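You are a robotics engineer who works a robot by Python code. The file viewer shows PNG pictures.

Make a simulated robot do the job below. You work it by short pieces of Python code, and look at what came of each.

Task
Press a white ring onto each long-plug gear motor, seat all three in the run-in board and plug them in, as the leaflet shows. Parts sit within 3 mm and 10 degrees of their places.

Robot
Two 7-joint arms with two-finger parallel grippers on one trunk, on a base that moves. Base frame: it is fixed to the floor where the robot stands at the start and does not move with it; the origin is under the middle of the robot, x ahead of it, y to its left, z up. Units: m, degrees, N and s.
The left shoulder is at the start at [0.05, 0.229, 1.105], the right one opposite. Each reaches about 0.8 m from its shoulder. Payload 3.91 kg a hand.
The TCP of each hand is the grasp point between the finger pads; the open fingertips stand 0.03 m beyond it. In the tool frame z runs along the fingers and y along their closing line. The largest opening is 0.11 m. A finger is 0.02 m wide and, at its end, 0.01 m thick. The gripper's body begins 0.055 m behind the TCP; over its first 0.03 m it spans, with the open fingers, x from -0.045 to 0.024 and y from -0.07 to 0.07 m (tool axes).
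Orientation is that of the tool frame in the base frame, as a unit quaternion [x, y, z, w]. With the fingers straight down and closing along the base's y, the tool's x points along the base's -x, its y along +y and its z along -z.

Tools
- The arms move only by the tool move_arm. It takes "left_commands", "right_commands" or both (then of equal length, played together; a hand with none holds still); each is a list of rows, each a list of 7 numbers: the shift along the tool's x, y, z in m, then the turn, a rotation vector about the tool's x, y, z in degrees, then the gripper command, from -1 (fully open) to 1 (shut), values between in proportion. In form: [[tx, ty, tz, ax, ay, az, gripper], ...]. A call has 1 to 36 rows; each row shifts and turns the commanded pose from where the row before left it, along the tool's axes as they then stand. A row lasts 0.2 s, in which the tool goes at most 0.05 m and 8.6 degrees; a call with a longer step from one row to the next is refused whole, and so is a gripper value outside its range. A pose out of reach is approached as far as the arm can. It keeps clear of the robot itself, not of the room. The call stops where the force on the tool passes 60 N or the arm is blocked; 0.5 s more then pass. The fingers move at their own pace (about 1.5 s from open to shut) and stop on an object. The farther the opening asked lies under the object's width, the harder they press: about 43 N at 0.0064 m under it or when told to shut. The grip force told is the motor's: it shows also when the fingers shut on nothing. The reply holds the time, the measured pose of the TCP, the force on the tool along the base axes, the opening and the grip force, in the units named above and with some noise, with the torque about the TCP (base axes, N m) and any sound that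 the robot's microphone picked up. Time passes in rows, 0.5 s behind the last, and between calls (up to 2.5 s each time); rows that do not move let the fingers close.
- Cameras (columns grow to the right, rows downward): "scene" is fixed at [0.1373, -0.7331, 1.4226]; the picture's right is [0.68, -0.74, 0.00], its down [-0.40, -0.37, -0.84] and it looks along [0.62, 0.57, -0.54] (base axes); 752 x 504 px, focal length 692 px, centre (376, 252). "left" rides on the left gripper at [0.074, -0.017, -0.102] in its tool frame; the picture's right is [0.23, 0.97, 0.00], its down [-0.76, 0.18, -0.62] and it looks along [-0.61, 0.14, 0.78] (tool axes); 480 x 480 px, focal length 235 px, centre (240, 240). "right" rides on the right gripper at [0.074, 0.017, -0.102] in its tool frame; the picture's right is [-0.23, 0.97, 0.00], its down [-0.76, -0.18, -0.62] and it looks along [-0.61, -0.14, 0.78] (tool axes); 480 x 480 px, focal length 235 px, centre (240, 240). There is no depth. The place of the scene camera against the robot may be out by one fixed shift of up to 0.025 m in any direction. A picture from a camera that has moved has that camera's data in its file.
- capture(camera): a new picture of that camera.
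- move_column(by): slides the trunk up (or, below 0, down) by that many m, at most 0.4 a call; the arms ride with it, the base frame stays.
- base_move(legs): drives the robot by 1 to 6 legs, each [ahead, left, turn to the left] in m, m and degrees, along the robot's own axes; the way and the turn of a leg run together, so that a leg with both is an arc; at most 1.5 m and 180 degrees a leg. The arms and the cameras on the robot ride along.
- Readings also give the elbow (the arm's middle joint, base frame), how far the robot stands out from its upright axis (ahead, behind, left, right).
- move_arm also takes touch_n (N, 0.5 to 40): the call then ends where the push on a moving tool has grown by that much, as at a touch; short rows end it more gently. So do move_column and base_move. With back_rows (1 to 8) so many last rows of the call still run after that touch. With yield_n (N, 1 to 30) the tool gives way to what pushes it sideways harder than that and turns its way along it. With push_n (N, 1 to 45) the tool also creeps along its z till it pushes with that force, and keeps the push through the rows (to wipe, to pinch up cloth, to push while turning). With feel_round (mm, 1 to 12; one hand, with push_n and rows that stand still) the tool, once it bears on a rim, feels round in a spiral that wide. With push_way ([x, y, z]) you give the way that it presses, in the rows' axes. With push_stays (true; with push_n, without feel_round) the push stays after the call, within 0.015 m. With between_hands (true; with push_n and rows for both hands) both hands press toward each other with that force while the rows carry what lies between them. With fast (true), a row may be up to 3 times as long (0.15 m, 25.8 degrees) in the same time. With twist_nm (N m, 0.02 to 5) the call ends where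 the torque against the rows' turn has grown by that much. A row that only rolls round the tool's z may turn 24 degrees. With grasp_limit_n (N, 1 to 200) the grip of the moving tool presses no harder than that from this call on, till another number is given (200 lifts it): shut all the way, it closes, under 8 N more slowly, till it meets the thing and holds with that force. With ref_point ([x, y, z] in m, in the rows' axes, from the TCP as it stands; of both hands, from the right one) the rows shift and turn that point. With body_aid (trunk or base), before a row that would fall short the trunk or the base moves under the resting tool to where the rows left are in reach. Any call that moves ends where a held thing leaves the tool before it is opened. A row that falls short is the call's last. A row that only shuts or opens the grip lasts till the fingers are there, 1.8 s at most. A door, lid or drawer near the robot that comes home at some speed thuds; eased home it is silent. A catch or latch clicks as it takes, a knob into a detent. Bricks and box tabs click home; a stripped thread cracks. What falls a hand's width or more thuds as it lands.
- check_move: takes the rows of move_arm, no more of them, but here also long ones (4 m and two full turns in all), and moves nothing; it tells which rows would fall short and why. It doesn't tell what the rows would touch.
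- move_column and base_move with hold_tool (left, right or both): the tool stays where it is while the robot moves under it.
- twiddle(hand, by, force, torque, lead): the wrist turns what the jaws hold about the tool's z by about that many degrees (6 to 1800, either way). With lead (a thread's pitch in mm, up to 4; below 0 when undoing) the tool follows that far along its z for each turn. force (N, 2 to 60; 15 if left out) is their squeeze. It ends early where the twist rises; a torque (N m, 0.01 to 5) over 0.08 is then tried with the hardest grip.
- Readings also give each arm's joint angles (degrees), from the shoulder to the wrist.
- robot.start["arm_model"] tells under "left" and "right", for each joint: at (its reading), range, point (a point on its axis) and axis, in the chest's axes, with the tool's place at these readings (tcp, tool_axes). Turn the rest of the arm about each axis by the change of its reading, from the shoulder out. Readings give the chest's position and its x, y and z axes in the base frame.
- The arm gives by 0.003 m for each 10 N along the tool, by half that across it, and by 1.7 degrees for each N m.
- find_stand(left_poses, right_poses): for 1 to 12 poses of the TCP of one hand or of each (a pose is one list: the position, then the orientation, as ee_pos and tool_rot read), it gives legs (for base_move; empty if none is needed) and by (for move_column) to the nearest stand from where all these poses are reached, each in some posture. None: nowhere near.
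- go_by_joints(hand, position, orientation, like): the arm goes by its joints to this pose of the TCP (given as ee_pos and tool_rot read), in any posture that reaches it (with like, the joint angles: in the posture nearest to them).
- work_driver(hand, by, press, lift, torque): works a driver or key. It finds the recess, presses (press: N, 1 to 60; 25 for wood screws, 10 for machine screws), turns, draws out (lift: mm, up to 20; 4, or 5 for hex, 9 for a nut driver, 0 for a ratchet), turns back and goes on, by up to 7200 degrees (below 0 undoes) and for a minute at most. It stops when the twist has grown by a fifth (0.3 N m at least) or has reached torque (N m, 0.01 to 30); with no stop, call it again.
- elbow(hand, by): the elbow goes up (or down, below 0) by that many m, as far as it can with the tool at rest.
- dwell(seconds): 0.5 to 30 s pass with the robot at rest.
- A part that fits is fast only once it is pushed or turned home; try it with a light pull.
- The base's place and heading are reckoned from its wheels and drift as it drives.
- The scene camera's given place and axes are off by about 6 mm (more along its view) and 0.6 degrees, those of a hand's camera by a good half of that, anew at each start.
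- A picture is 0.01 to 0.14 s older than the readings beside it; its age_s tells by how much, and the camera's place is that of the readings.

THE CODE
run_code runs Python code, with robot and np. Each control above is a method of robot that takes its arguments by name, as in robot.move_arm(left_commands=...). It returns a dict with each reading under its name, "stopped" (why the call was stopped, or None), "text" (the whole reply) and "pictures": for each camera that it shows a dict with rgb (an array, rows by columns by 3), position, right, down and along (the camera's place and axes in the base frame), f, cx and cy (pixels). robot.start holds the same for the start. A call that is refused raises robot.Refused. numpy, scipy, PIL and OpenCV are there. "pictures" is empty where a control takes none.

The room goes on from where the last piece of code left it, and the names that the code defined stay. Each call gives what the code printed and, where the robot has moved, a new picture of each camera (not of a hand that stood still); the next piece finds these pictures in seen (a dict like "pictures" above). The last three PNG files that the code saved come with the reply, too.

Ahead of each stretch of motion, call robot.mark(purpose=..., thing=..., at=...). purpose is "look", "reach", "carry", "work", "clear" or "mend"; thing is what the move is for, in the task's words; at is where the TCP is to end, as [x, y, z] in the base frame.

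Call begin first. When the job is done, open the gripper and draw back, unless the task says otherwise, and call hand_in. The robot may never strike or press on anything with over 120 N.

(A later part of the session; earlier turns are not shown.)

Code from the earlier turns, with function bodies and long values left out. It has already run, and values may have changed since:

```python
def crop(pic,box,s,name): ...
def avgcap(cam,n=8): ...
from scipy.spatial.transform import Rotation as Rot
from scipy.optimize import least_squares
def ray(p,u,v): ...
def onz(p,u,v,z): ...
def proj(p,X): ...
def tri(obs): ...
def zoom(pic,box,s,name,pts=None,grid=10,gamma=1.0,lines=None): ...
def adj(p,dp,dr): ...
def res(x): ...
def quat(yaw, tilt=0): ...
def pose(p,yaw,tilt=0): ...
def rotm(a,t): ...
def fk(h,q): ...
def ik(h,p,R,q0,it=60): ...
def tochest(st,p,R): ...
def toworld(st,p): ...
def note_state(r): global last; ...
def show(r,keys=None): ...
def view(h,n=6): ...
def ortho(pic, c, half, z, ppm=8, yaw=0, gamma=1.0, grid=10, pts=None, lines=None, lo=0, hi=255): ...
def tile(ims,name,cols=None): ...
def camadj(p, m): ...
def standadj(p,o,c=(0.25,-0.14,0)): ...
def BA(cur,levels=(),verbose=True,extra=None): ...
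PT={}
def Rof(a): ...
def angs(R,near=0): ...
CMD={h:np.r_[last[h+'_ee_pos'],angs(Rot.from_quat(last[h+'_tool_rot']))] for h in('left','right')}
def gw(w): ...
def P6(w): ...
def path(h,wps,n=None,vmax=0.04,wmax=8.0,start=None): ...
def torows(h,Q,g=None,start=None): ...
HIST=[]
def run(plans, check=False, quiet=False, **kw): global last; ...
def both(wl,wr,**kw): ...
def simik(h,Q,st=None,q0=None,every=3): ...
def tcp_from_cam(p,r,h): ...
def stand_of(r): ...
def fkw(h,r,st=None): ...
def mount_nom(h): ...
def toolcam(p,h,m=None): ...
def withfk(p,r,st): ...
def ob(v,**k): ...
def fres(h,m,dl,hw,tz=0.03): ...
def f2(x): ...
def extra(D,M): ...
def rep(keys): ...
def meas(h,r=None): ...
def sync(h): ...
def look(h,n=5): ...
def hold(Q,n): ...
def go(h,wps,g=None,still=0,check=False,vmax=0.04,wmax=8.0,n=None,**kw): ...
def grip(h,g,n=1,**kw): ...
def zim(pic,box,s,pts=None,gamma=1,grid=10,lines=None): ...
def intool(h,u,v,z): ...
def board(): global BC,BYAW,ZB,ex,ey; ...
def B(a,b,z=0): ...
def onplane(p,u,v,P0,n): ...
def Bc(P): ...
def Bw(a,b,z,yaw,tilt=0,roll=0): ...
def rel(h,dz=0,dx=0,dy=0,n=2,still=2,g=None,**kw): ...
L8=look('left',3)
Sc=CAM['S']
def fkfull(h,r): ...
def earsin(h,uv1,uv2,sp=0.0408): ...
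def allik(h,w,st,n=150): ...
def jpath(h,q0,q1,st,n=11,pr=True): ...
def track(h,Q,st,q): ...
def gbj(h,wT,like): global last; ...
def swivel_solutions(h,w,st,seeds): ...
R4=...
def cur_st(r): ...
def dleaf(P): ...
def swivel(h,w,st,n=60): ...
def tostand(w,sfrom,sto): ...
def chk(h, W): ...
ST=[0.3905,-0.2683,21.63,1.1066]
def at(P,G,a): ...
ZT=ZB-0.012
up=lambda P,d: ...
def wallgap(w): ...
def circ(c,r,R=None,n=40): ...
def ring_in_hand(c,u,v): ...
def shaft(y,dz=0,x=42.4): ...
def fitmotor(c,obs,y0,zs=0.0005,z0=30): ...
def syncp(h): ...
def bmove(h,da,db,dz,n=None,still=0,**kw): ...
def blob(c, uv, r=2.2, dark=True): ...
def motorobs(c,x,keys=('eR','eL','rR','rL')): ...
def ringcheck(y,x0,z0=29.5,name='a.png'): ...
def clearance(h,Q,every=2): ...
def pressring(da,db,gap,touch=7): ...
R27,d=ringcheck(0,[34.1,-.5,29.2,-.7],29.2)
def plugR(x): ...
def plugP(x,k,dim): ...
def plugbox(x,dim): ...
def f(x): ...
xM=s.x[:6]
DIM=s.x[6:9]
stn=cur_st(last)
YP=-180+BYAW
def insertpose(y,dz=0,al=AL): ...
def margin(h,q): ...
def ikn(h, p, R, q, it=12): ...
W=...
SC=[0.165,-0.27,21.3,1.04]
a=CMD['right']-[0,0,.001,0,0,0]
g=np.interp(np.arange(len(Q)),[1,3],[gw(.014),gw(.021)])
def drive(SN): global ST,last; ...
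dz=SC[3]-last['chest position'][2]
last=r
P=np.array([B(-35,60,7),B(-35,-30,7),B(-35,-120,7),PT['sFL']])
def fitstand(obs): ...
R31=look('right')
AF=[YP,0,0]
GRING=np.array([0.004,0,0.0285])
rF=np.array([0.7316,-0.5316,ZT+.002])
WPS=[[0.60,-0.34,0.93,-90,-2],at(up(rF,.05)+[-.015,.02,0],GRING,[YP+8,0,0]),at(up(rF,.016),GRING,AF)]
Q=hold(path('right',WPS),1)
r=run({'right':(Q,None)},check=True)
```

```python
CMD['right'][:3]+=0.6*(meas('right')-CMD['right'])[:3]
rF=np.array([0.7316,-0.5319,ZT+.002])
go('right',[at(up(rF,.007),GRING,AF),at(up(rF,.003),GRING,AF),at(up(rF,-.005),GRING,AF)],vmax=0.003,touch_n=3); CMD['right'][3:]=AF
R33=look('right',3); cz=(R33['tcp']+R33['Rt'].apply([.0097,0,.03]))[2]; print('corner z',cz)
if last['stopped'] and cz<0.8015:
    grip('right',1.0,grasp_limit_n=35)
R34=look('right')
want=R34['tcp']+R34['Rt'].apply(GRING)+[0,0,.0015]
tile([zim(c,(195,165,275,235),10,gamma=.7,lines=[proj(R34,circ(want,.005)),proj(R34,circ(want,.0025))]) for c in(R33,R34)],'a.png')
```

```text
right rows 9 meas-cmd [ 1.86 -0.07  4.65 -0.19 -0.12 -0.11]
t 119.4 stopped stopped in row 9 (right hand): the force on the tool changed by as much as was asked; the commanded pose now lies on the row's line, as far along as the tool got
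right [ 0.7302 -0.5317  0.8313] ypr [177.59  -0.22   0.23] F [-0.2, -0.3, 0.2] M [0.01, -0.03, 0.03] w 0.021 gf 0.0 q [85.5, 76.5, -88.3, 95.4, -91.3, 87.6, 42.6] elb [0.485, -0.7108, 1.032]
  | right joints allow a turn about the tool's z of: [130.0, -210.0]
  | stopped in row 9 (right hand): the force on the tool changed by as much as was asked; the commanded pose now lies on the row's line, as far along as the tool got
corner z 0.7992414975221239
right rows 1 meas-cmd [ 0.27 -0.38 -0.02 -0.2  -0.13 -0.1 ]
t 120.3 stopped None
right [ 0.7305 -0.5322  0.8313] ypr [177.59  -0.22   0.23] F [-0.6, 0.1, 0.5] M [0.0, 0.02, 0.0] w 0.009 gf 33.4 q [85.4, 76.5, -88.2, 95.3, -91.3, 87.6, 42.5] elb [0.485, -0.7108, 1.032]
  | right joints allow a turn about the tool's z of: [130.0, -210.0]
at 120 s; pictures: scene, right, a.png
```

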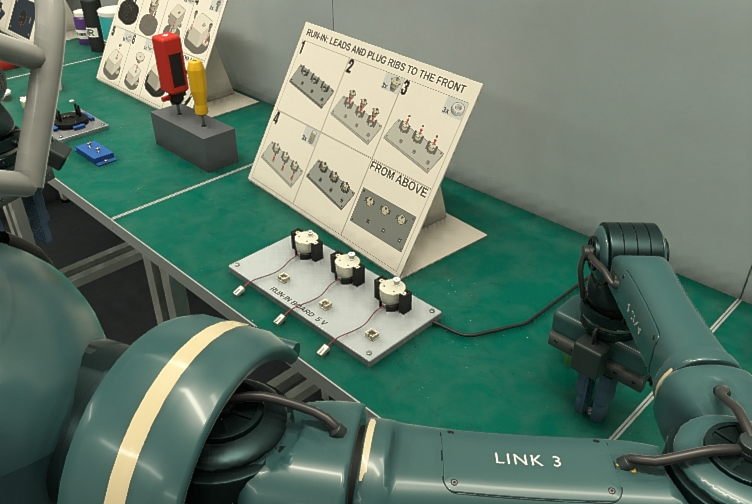

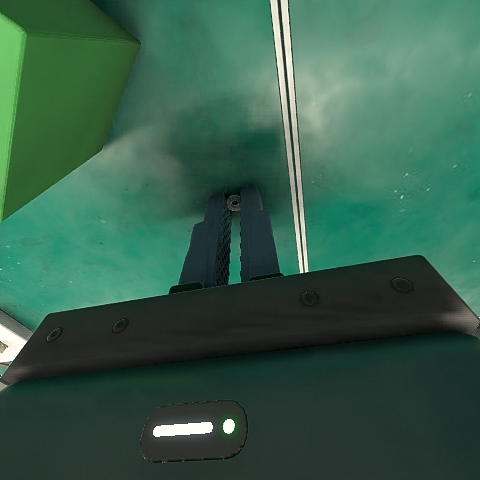

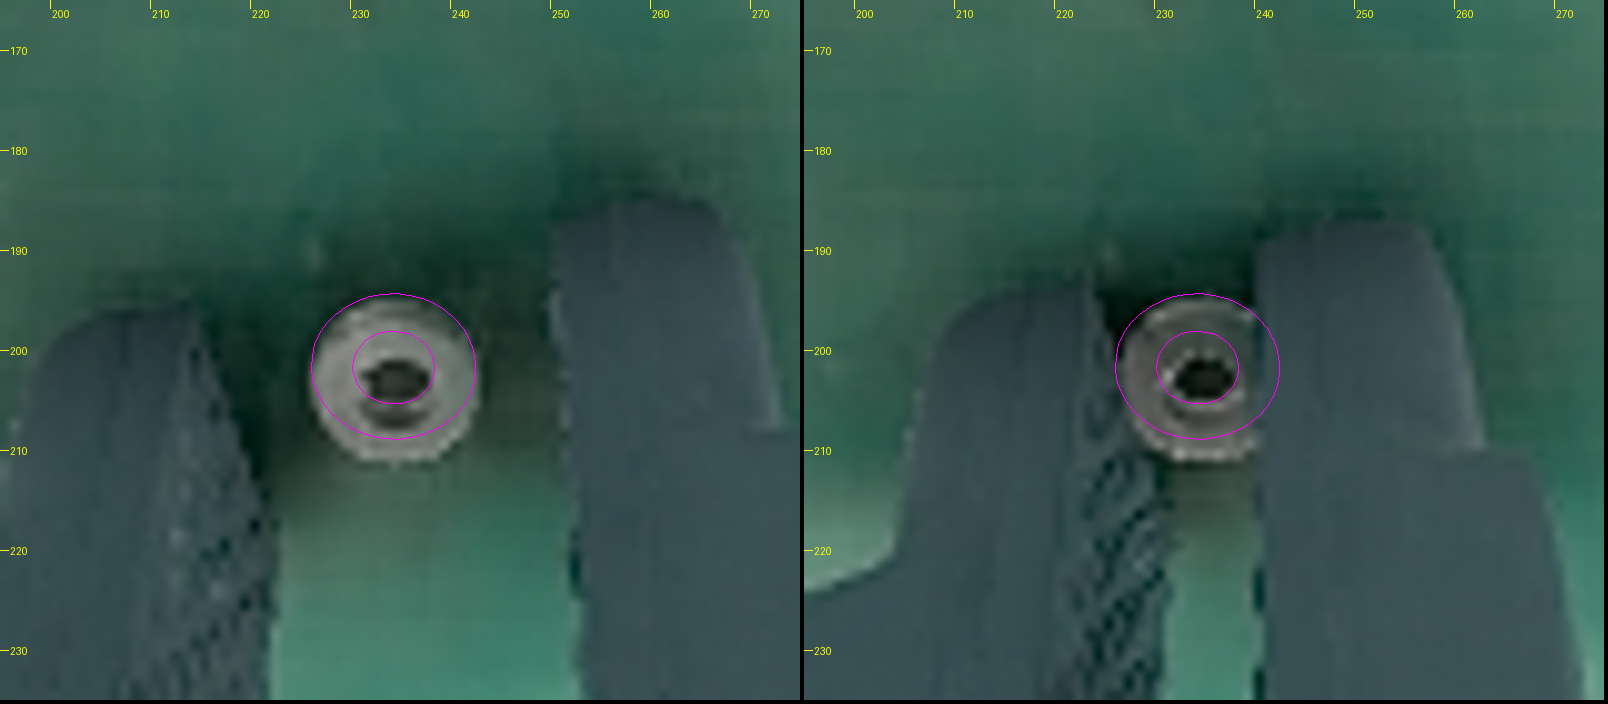

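```python
S4=view('scene',8)
GB=ring_in_hand(R34,234.6,204.2); AG=[YP,0,0]; print(GB)
o=motorobs(R27,[35,89.5,29.3,0]); TL=fitmotor(R27,o,90,.0004,29.3); print(Bc(TL))
TL=B(42.8,89.5,37.8)
p=CMD['right']
WPS=[p+[0,.003,.025,0,0,0],[0.722,-0.44,0.905,*AG],[0.722,-0.2,0.92,*AG],at(up(TL,.028)+[-.003,-.02,0],GB,AG),at(up(TL,.012),GB,AG)]
Q=path('right',WPS,vmax=.035); Q=np.vstack([Q,at(up(TL,.010),GB,AG),at(up(TL,.008),GB,AG)]); clearance('right',Q,4)
r=run({'right':(Q,None)},check=True)
if 'every row' in r['text']:
    robot.mark(purpose='carry',thing='white ring',at=list(at(up(TL,-.003),GB,AG)[:3]))
    run({'right':(Q,None)})
    R35=look('right'); print(Bc(R35['tcp']+R35['Rt'].apply(GB)))
    tile([zim(R35,(185,160,285,240),11,gamma=.8)],'a.png')
```

```text
[ 0.0024 -0.0003  0.03  ]
motor [34.37 89.21 29.14  0.18] res [-0.17  0.05  0.05  0.05  0.1  -0.01  0.01 -0.06]
[42.3654 89.2375 37.5359]
0 [   0.729   -0.531    0.837 -182.553    0.   ] forearm 325 wrist 310 cam 321 body 270 wall 354 [ 0.487 -0.709  1.035] 0.0001
4 [   0.722   -0.443    0.905 -182.553    0.   ] forearm 270 wrist 255 cam 242 body 201 wall 366 [ 0.529 -0.669  1.049] 0.0
8 [   0.722   -0.312    0.917 -182.553    0.   ] forearm 193 wrist 178 cam 128 body 121 wall 373 [ 0.585 -0.575  1.059] 0.0
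12 [   0.722   -0.18     0.92  -182.553    0.   ] forearm 173 wrist 158 cam 71 body 121 wall 379 [ 0.605 -0.453  1.067] 0.0
16 [   0.734   -0.064    0.896 -182.553    0.   ] forearm 164 wrist 149 cam 62 body 107 wall 374 [ 0.565 -0.312  1.061] 0.0
19 [   0.735   -0.059    0.887 -182.553    0.   ] forearm 159 wrist 144 cam 57 body 102 wall 373 [ 0.561 -0.303  1.057] 0.0
every row is in reach
right rows 20 meas-cmd [-0.01  0.46  0.08 -0.15 -0.22 -0.12]
t 124.7 stopped None
right [ 0.7321 -0.0589  0.8872] ypr [177.59  -0.11   0.23] F [0.4, -0.1, -0.6] M [0.02, -0.01, 0.02] w 0.009 gf 33.8 q [93.0, -7.1, -87.2, 29.7, -90.5, 94.0, 60.5] elb [0.5561, -0.3038, 1.0575]
  | right joints allow a turn about the tool's z of: [110.0, -230.0]
[42.6582 89.8957 45.8736]
at 125 s; pictures: scene, right, a.png
```

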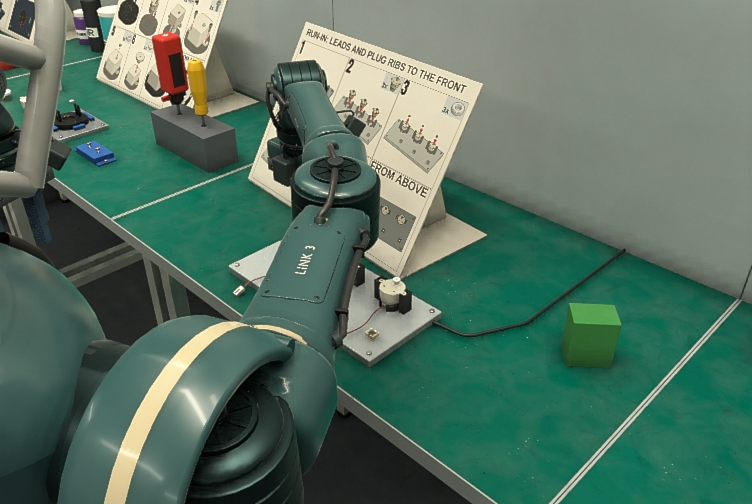

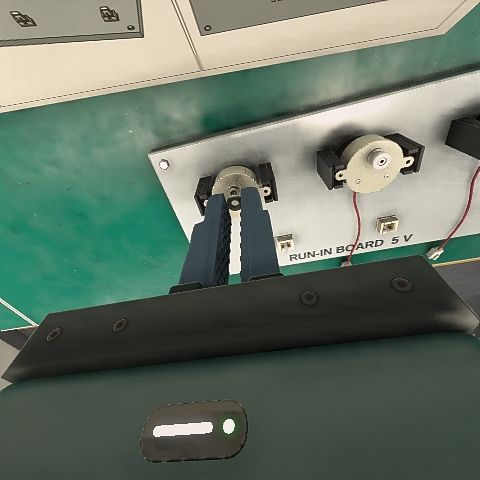

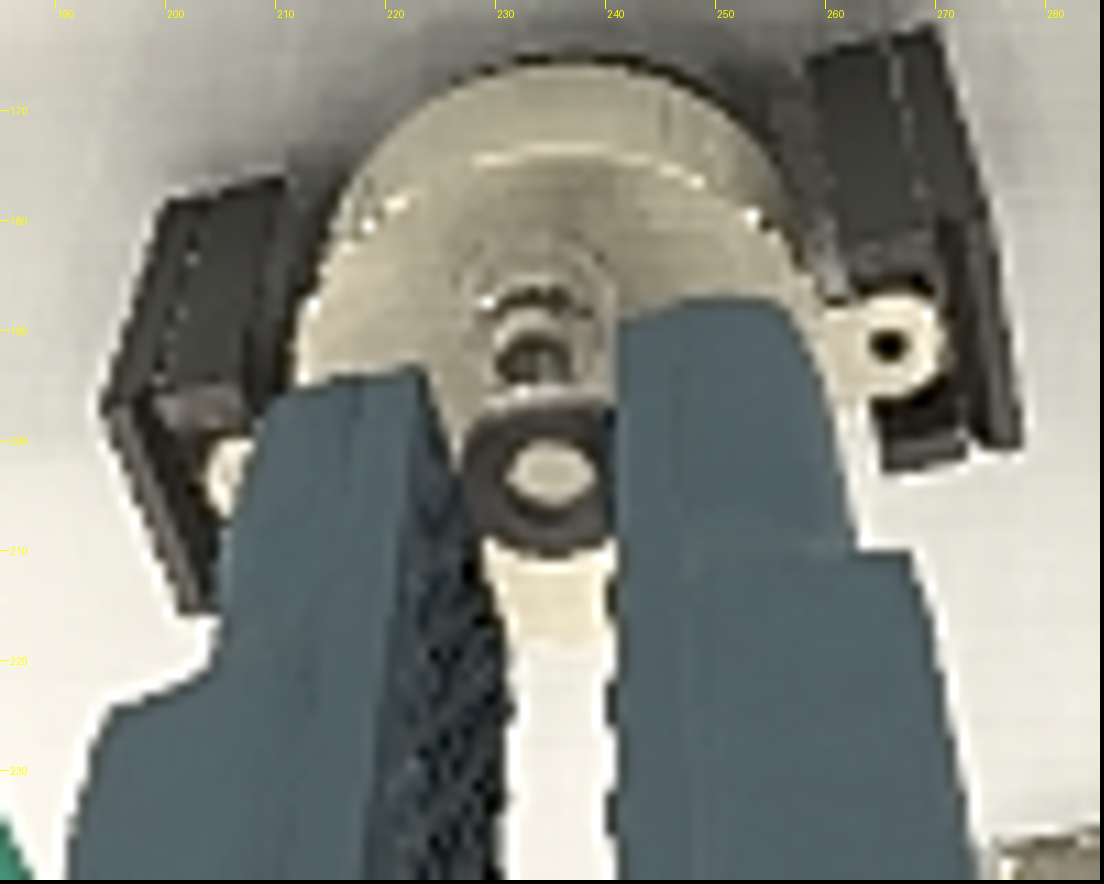

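```python
o=motorobs(R35,[35,0,29.3,-.7]); print(o); fitmotor(R35,o,0,.001,29.3)
eR=blob(R35,(265.7,191.3)); print(eR)
for z0 in(28.5,29.3,30):
    T=fitmotor(R35,{'eR':eR,'tip':(233.4,193.2)},90,.00005,z0); print('tip-ring',Bc(T)-Bc(R35['tcp']+R35['Rt'].apply(GB)))
T=fitmotor(R35,{'eR':eR,'tip':(233.4,193.2)},90,.00005,29.3); Rg=R35['tcp']+R35['Rt'].apply(GB)
tile([zim(R35,(205,165,280,225),14,gamma=.8,lines=[proj(R35,circ(T,.002)),proj(R35,circ(T-ex*.008-[0,0,.0084],.0175)),proj(R35,circ(Rg+[0,0,.003],.0048)),proj(R35,circ(Rg,.0025))]),zim(R35,(330,125,420,200),8,pts=list(o.values()))],'a.png')
```

```text
{'eR': (np.float64(408.0461637281064), np.float64(161.98117971181162)), 'eL': (np.float64(340.76846973279277), np.float64(175.42233015331828)), 'rR': (np.float64(386.2682115877248), np.float64(176.50792596209243)), 'rL': (np.float64(358.06340712523314), np.float64(181.60193985314757))}
motor [35.76 -0.01 29.41 -1.35] res [-0.19  0.3  -0.12  0.02  0.39 -0.36 -0.07  0.02]
(np.float64(265.84141339060756), np.float64(191.48447481671144))
motor [36.03 90.4  28.5  -0.17] res [-0.19 -0.04  0.18  0.02]
tip-ring [ 1.367   0.4841 -8.9719]
motor [36.44 90.35 29.3  -0.25] res [-0.1  -0.02  0.09  0.01]
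tip-ring [ 1.7862  0.4198 -8.1727]
motor [36.81 90.3  30.   -0.32] res [-0.02 -0.    0.02  0.  ]
tip-ring [ 2.1531  0.3635 -7.4734]
motor [36.44 90.35 29.3  -0.25] res [-0.1  -0.02  0.09  0.01]
at 125 s; pictures: none, as the robot has not moved
```

View /workdir/runs/start0/a.png

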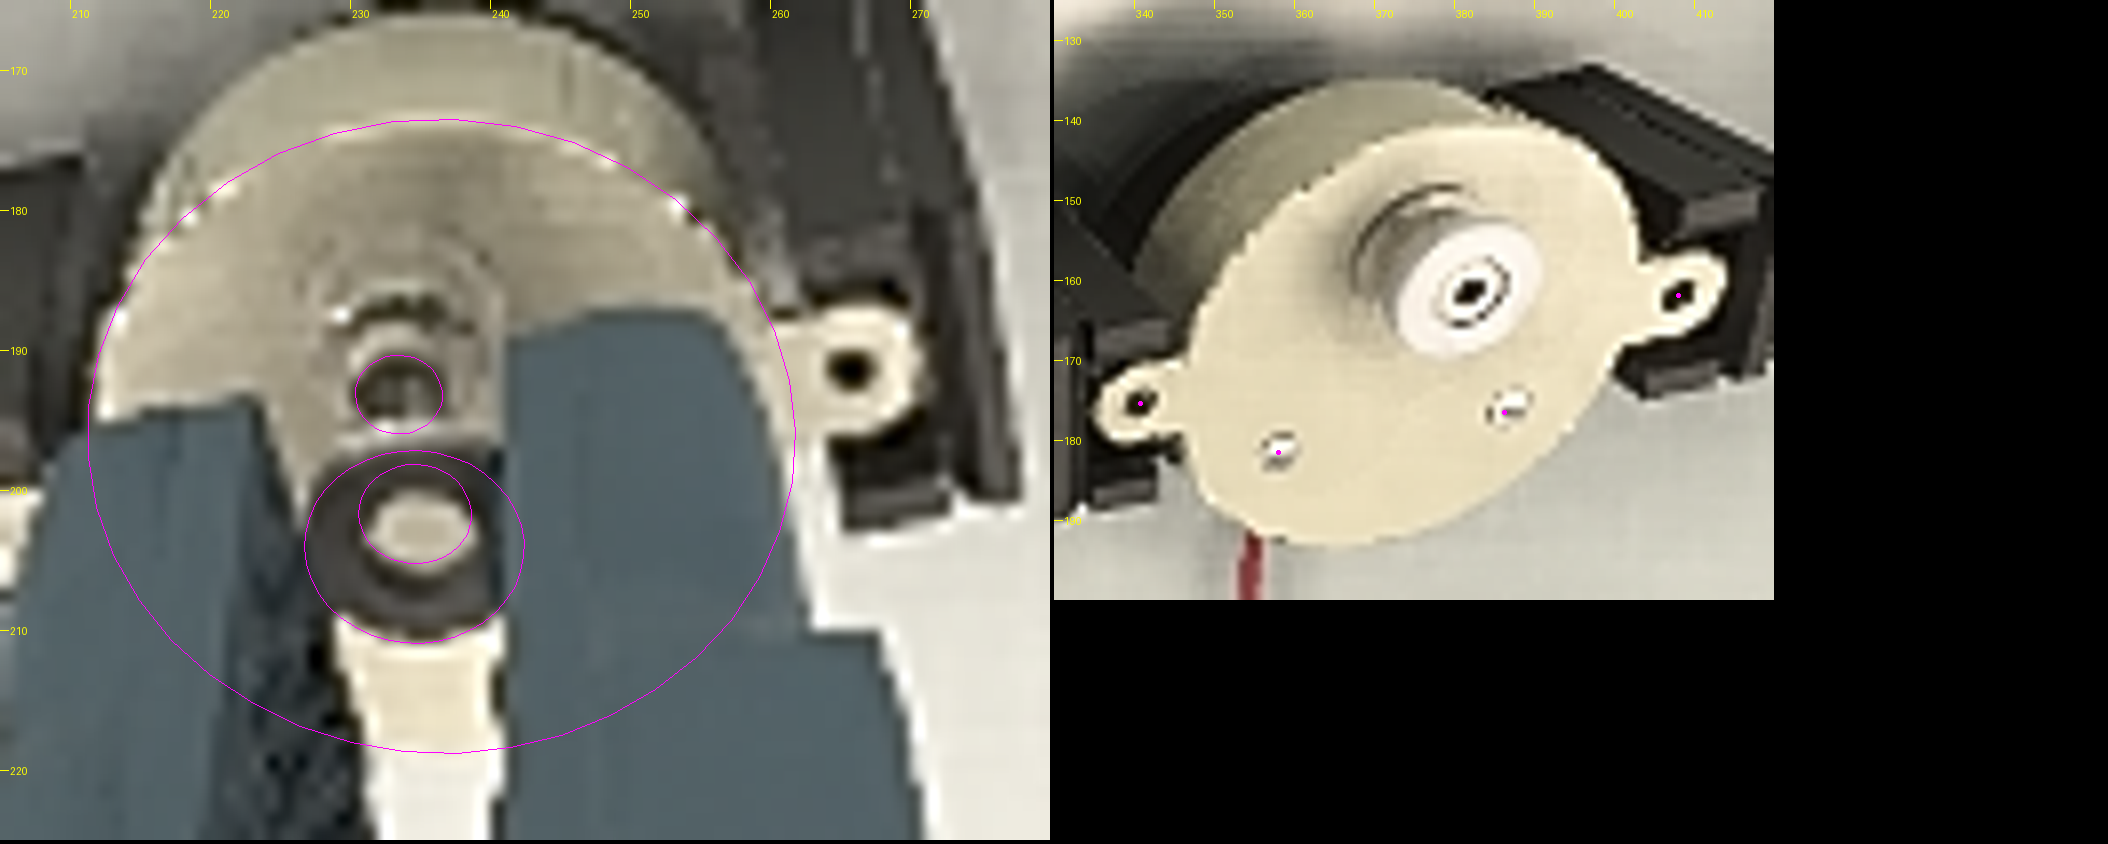

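```python
bmove('right',2.0,0.6,-6,n=2,still=1)
R36=look('right')
def checkL(c):
    o=motorobs(c,[35.8,0,29.4,-1.3]); TMx=fitmotor(c,o,0,.0005,29.4)
    eR=blob(c,proj(c,B(36.44,90.35,29.3)+Rot.from_euler('z',BYAW-.25,degrees=True).apply([0,-.0205,0])))
    E=onz(c,*eR,TMx[2]-.0084); T=E+Rot.from_euler('z',BYAW-.25,degrees=True).apply([.008,.0205,.0084]); Rg=c['tcp']+c['Rt'].apply(GB)
    print('tip-ring',Bc(T)-Bc(Rg))
    tile([zim(c,(205,165,280,225),14,gamma=.8,pts=[eR],lines=[proj(c,circ(T,.002)),proj(c,circ(T-ex*.008-[0,0,.0084],.0175))])],'a.png')
checkL(R36)
```

```text
right rows 3 meas-cmd [-0.23  0.09  0.58 -0.17 -0.15 -0.06]
t 125.5 stopped None
right [ 0.7337 -0.058   0.8798] ypr [177.48  -0.22   0.23] F [1.1, 0.1, -0.3] M [0.0, 0.0, 0.02] w 0.009 gf 34.0 q [92.5, -7.4, -87.4, 28.9, -90.7, 93.4, 60.0] elb [0.5544, -0.297, 1.0552]
  | right joints allow a turn about the tool's z of: [110.0, -230.0]
motor [36.04  0.03 29.89 -1.09] res [-0.36  0.13  0.02  0.03  0.16 -0.17  0.19 -0.05]
tip-ring [ 0.2931  0.1941 -2.0754]
at 126 s; pictures: scene, right, a.png
```

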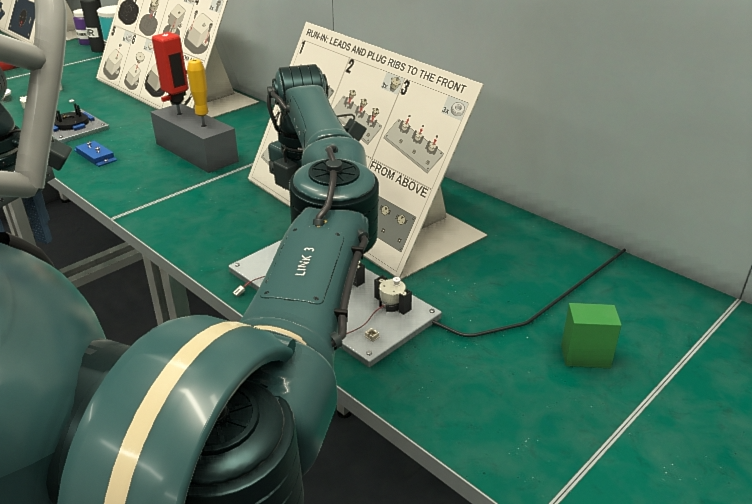

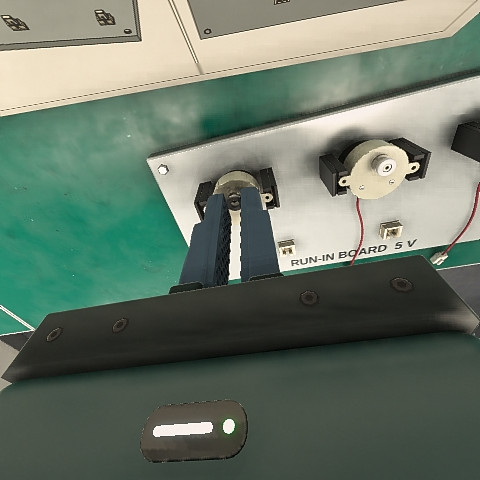

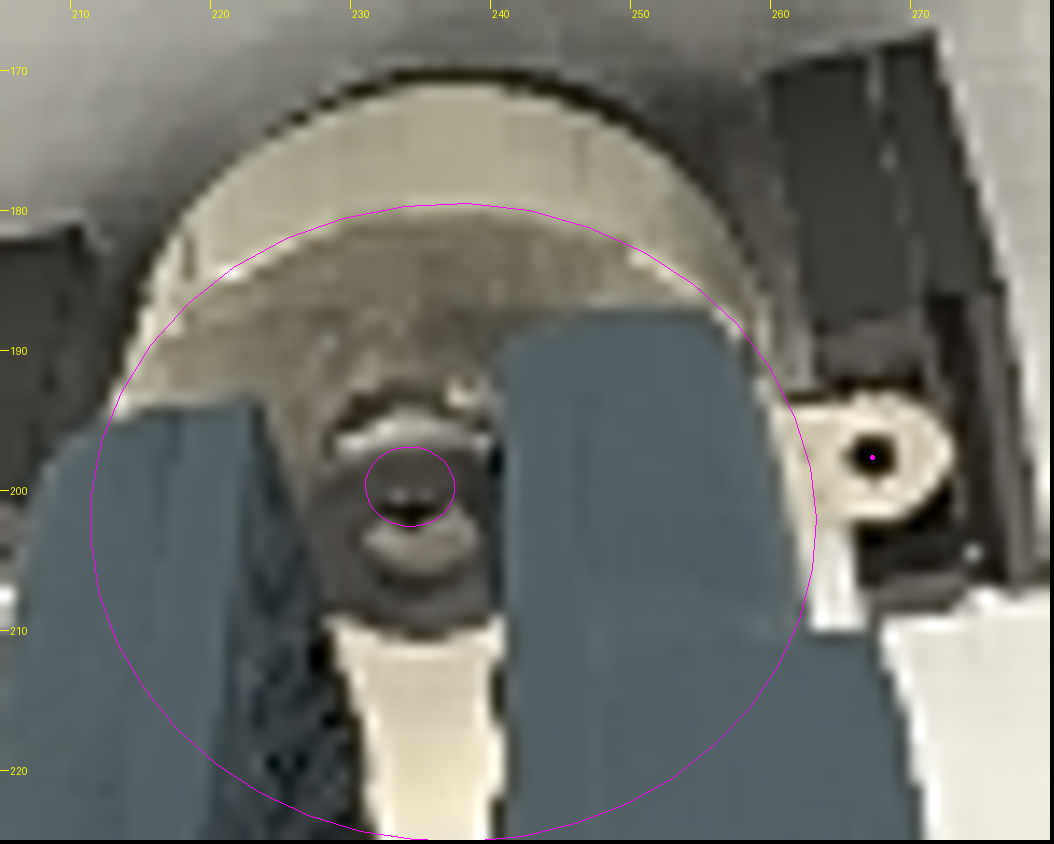

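```python
robot.mark(purpose='work',thing='white ring',at=list(R36['tcp']-[0,0,.005]))
pressring(0.3,0.3,2.3)
R37=look('right'); checkL(R37)
```

```text
right rows 10 meas-cmd [ 0.03  0.22 10.07 -0.18 -0.15 -0.1 ]
t 127.6 stopped stopped in row 8 (right hand): the force on the tool changed by as much as was asked; the commanded pose now lies on the row's line, as far along as the tool got
right [ 0.7346 -0.0573  0.877 ] ypr [177.59  -0.11   0.23] F [-0.6, -0.3, 1.6] M [0.0, 0.01, -0.03] w 0.009 gf 34.2 q [92.1, -7.7, -87.6, 28.3, -90.8, 93.0, 59.7] elb [0.554, -0.2994, 1.05]
  | right joints allow a turn about the tool's z of: [110.0, -230.0]
  | heard: snap
  | stopped in row 8 (right hand): the force on the tool changed by as much as was asked; the commanded pose now lies on the row's line, as far along as the tool got
motor [36.14 -0.3  29.6  -0.91] res [-0.11  0.13 -0.05  0.17  0.07 -0.05  0.1  -0.28]
tip-ring [-0.4937 -0.2201  2.2345]
at 128 s; pictures: scene, right, a.png
```

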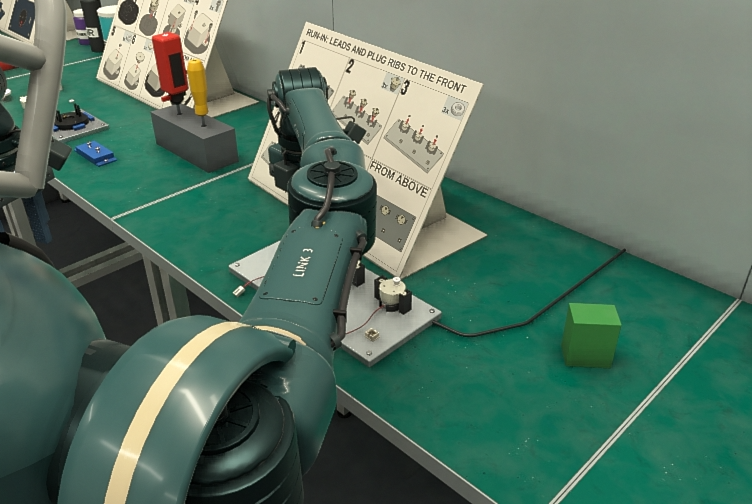

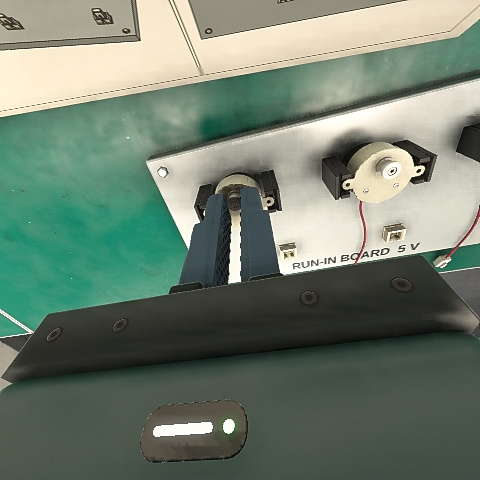

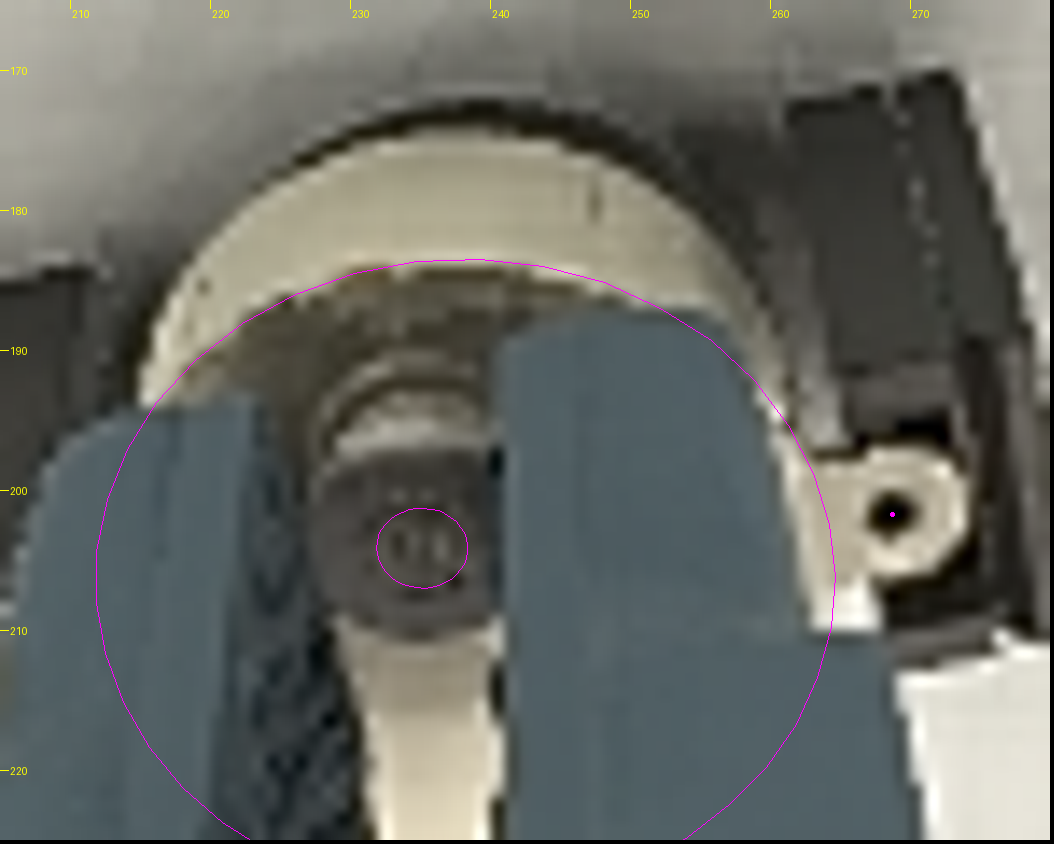

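```python
bmove('right',0,0,4,n=2,still=1)
R38=look('right',3)
bmove('right',0,0,-4,n=2,still=1)
R39=look('right',3)
tile([zim(c,(195,165,285,225),6,gamma=.8) for c in(R37,R38,R39)],'a.png')
S4c=dict(Sc); S4c['rgb']=S4['rgb']
ims=[]
for c in(R31,S4c):
  for y in(91,-1,-91):
    x=xM.copy(); x[1]=y
    uv=proj(c,B(-92,y,-6)).round().astype(int); ims.append(zim(c,(uv[0]-16,uv[1]-16,uv[0]+16,uv[1]+16),16,gamma=1.5,lines=[proj(c,e) for e in plugbox(x,DIM)]))
tile(ims,'b.png',3)
```

```text
right rows 3 meas-cmd [-1.2   0.25 -0.64 -0.17 -0.13 -0.11]
t 128.3 stopped None
right [ 0.7333 -0.0571  0.8793] ypr [177.59  -0.11   0.23] F [0.2, 0.6, 0.4] M [-0.01, -0.05, 0.01] w 0.009 gf 33.4 q [92.4, -7.5, -87.5, 28.9, -90.7, 93.3, 60.1] elb [0.5565, -0.2996, 1.0538]
  | right joints allow a turn about the tool's z of: [110.0, -230.0]
right rows 3 meas-cmd [-0.21 -0.29  0.17 -0.18 -0.13 -0.1 ]
t 129.2 stopped None
right [ 0.7338 -0.0589  0.8768] ypr [177.59  -0.11   0.23] F [0.5, 0.8, -0.9] M [-0.01, -0.06, -0.03] w 0.009 gf 33.6 q [92.1, -7.5, -87.6, 28.7, -90.8, 93.0, 59.9] elb [0.5573, -0.2992, 1.0518]
  | right joints allow a turn about the tool's z of: [110.0, -230.0]
at 129 s; pictures: scene, a.png, b.png
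```

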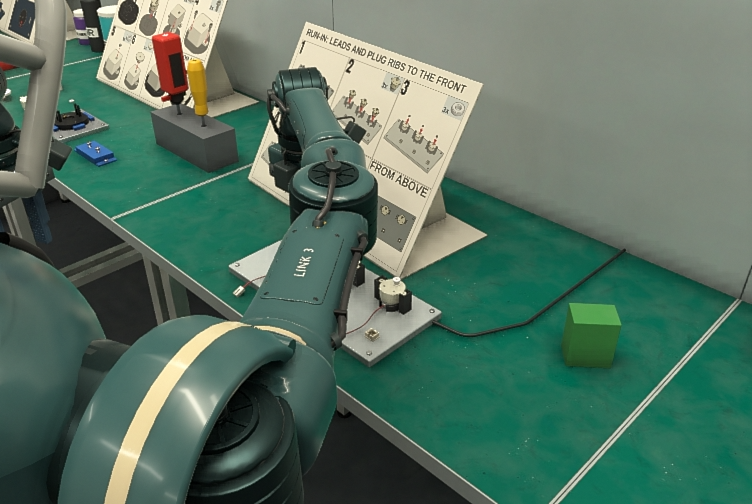

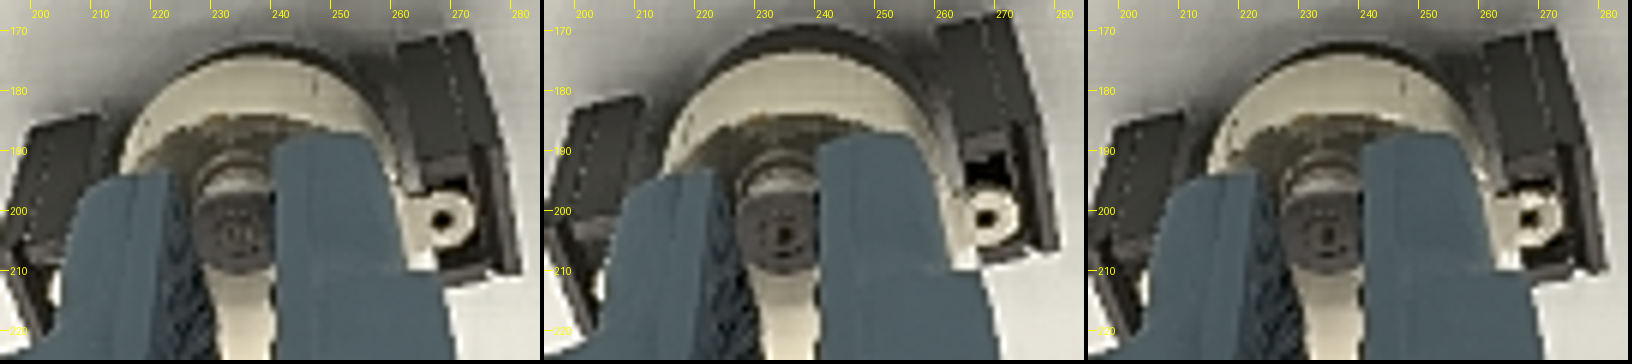

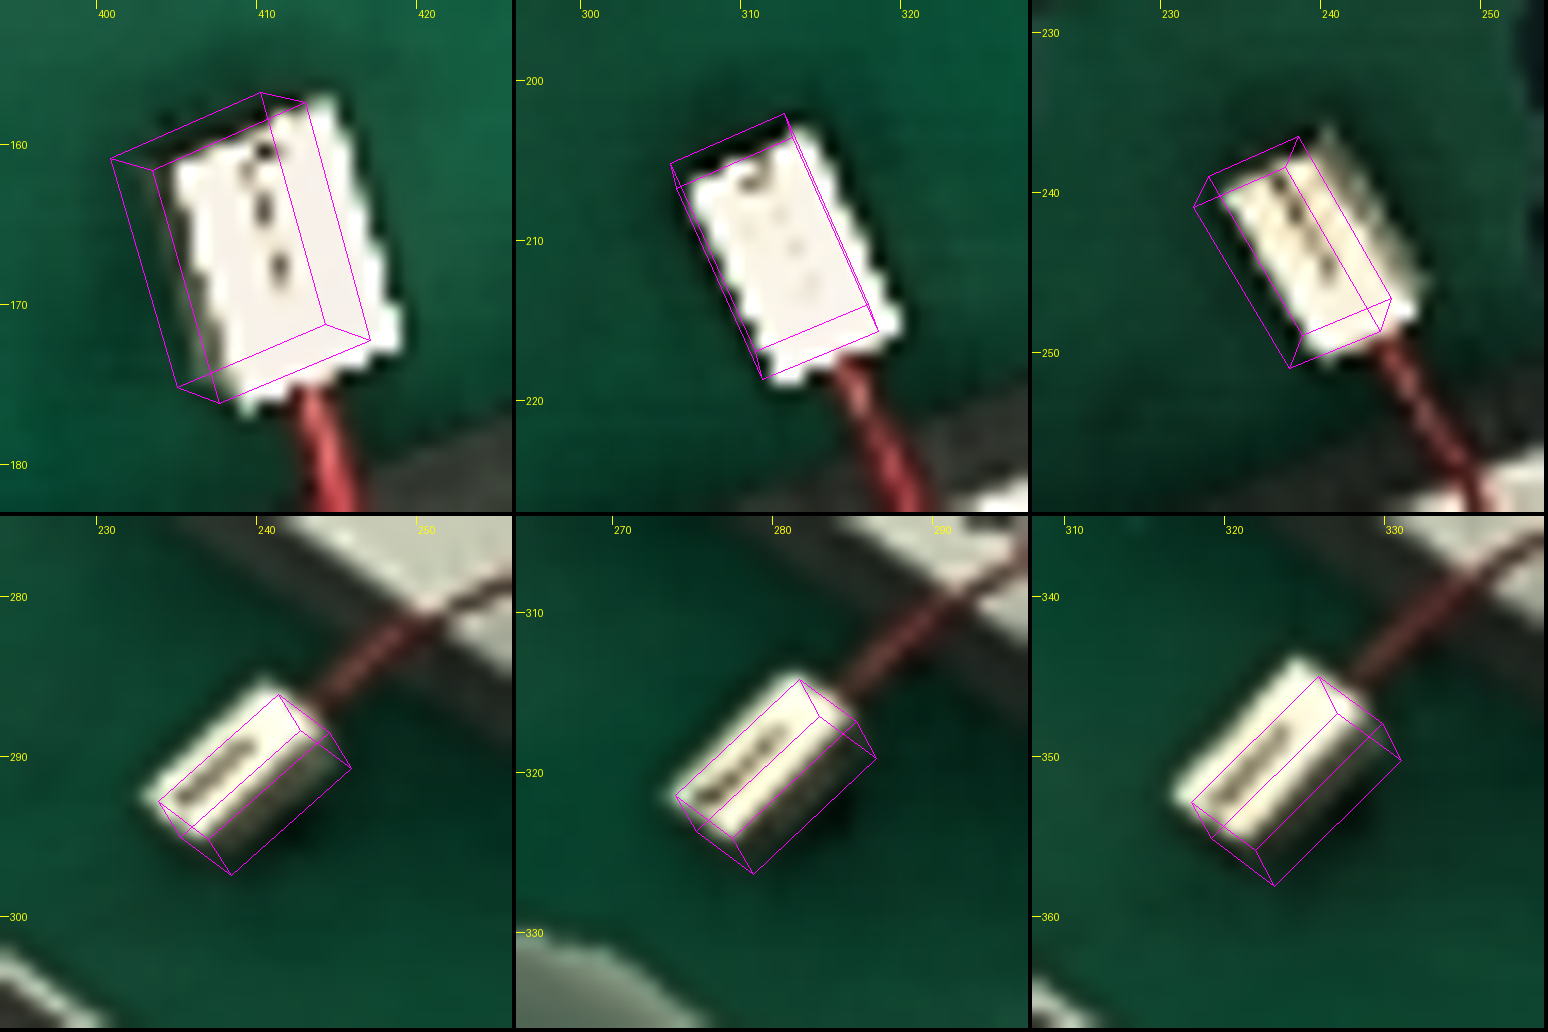

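```python
DIM=np.array([14.3,7.8,5.4]); C2=np.array([-.0097,0,.03]); LEAN=-7
def plugpt(x,a,b,n): return B(*x[:3])+plugR(x).apply(np.array([a,b,n])/1000)
def grasp_pose(x,dz=0,a=6.8,n=0.3): return at(up(plugpt(x,a,0,n),dz),C2,[YP+x[3],LEAN,0])
xL=xM.copy(); xL[:2]=[-98.3,92]; xL[5]=0
robot.mark(purpose='clear',thing='white ring',at=list(CMD['right'][:3]+[0,0,.02]))
grip('right',gw(.014),quiet=True)
robot.mark(purpose='reach',thing='left plug',at=list(grasp_pose(xL)[:3]))
p=CMD['right']
Q=path('right',[p+[-.004,0,.018,0,0,0],[0.67,-0.054,0.893,YP,-3],grasp_pose(xL,.04),grasp_pose(xL,.018)],vmax=.028); Q=np.vstack([Q,grasp_pose(xL,.016)])
g=np.interp(np.arange(len(Q)),[1,3],[gw(.014),gw(.019)])
run({'right':(Q,g)})
R40=look('right'); print(Bc(R40['tcp']))
tile([zim(R40,(205,165,275,235),13,gamma=1.2,lines=[proj(R40,e) for e in plugbox(xL,DIM)])],'a.png')
```

```text
right rows 10 meas-cmd [-0.95 -1.23 -0.53 -0.09 -0.32 -0.07]
t 132.2 stopped None
right [ 0.6124 -0.0533  0.8481] ypr [176.67  -7.22   0.1 ] F [0.3, -0.6, -1.0] M [-0.01, -0.02, -0.01] w 0.0193 gf 0.0 q [87.2, 2.9, -86.1, 65.3, -86.8, 92.7, 87.1] elb [0.5812, -0.3523, 1.0274]
  | right joints allow a turn about the tool's z of: [80.0, -250.0]
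[-79.6143  90.3938  37.3856]
at 132 s; pictures: scene, right, a.png
```

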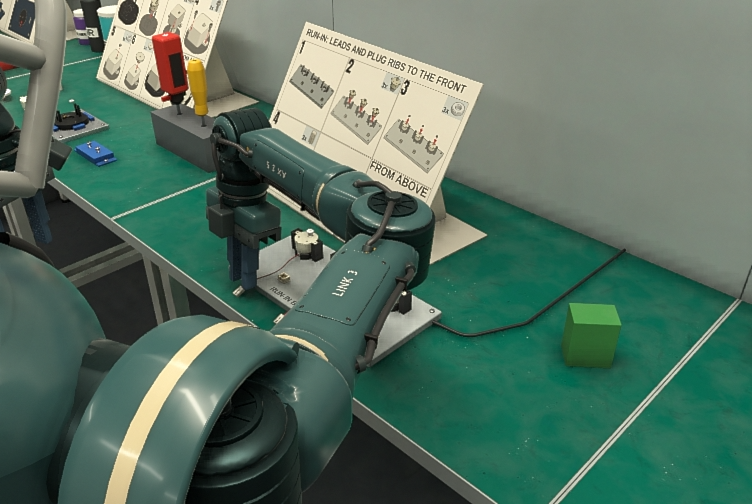

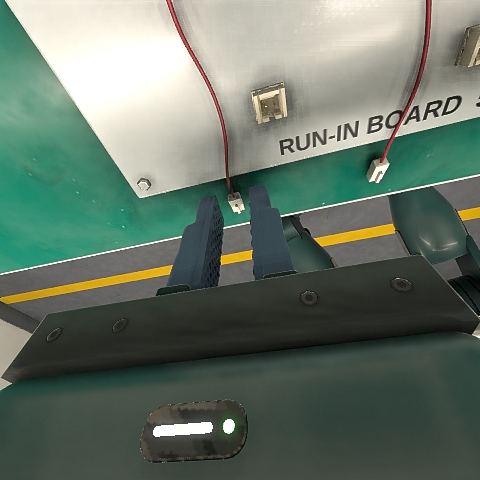

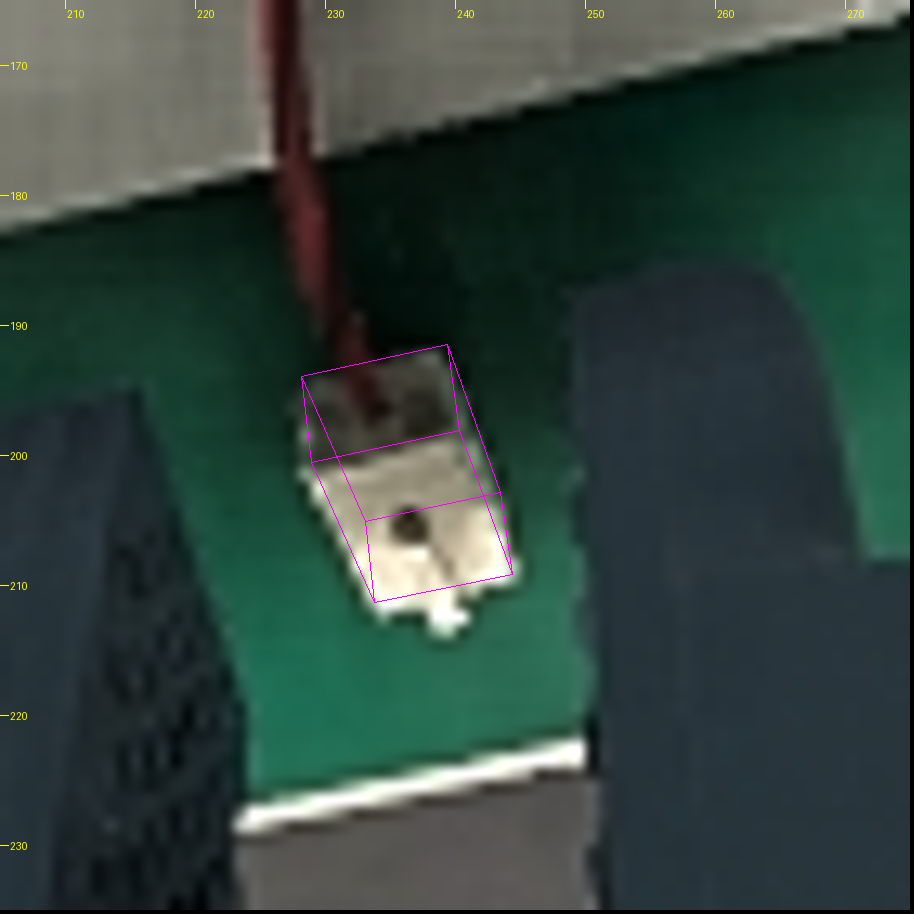

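```python
print([Bc(onz(R40,u,v,ZB)).round(1) for u,v in[(205,183),(250,172.3),(275,166.5)]])
def fitplug(obs,x0,free=(0,1,2,3,4,5),sig=(3,3,.5,5,3,3),dim=None):
    dim=DIM if dim is None else dim
    f=lambda x: np.r_[np.concatenate([(proj(c,plugP(x,k,dim))-uv)/.35 for c,k,uv in obs]),(x-x0)/sig]
    s=least_squares(f,x0); print('plug',s.x.round(2),'res',(s.fun[:-6]*.35).round(1)); return s.x
oL=[(R40,(1,1,1),(228.6,201.3)),(R40,(1,-1,1),(240.6,198.5)),(R40,(0,-1,1),(245,209.6)),(R40,(0,1,1),(234,212.3)),(R40,(1,1,-1),(228,194.3)),(R40,(1,-1,-1),(239,191.8)),
(R31,(0,1,1),(414.4,157.2)),(R31,(1,1,1),(419,172.5)),(R31,(1,-1,1),(409.3,176.5)),(R31,(0,-1,1),(404.8,161.3))]
xL=fitplug(oL,xL.copy())
w=grasp_pose(xL); print(w,'C1',Bc(w[:3]+Rof(w[3:]).apply([.0097,0,.03])),'C2',Bc(w[:3]+Rof(w[3:]).apply(C2)))
def sockbox(y,dx=0,dy=0):
    return [np.array([B(-35+dx+a*s1,y+dy+b*s2,z) for s1,s2 in((1,1),(1,-1),(-1,-1),(-1,1),(1,1))]) for a,b,z in((6,7,7),(3.2,4.3,6))]
tile([ortho(R40,B(-35,60),12,ZB+.007,ppm=26,yaw=BYAW,grid=2,gamma=1.2),ortho(R40,B(-60,140),12,ZB+.001,ppm=26,yaw=BYAW,grid=2,gamma=1.5)],'a.png')
```

```text
[array([-67.8, 105.8,   0. ]), array([-68. ,  77.5,   0. ]), array([-68.2,  62.5,   0. ])]
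plug [-98.28  91.87  -8.69  -0.17  19.86   1.19] res [ 0.4 -0.1 -0.3 -0.1 -0.3 -0.2  0.1 -0.4  0.1  0.3  0.3  0.   0.2  0.1 -0.1 -0.5  0.  -0.4  0.1  0.4]
[   0.6159   -0.0508    0.8336 -182.7204   -7.        0.    ] C1 [-72.7273  91.7888  -8.4635] C2 [-91.9826  91.8451  -6.0992]
at 132 s; pictures: a.png
```

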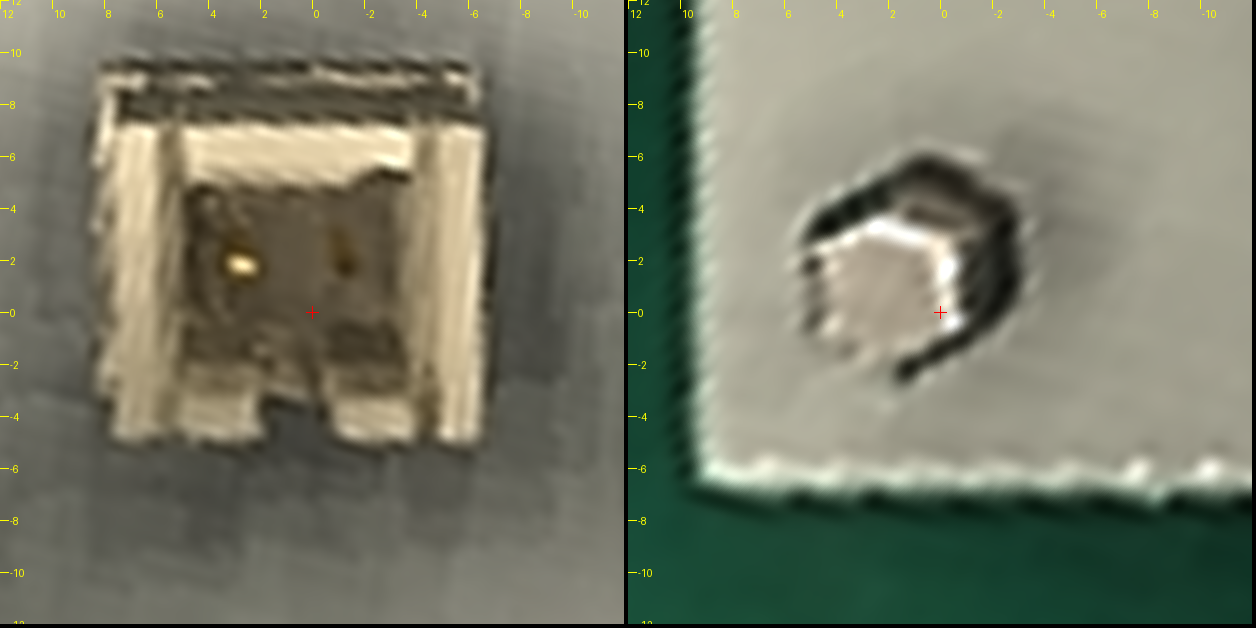

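```python
tile([ortho(R40,B(-35,-30),12,ZB+.007,ppm=26,yaw=BYAW,grid=2,gamma=1.2),ortho(R35,B(-35,60),12,ZB+.007,ppm=26,yaw=BYAW,grid=2,gamma=1.5),ortho(R35,B(-35,-30),12,ZB+.007,ppm=26,yaw=BYAW,grid=2,gamma=1.5),
      ortho(R27,B(-35,60),12,ZB+.007,ppm=26,yaw=BYAW,grid=2,gamma=1.5),ortho(R31,B(-60,140),12,ZB+.001,ppm=26,yaw=BYAW,grid=2,gamma=1.5),ortho(L8,B(-60,140),12,ZB+.001,ppm=26,yaw=BYAW,grid=2,gamma=1.5)],'a.png',3)
tile([ortho(c,B(-55,20),(22,55),ZB,ppm=12,yaw=BYAW,grid=5) for c in(R40,R4)],'b.png',1)
```

```text
at 132 s; pictures: a.png, b.png
```

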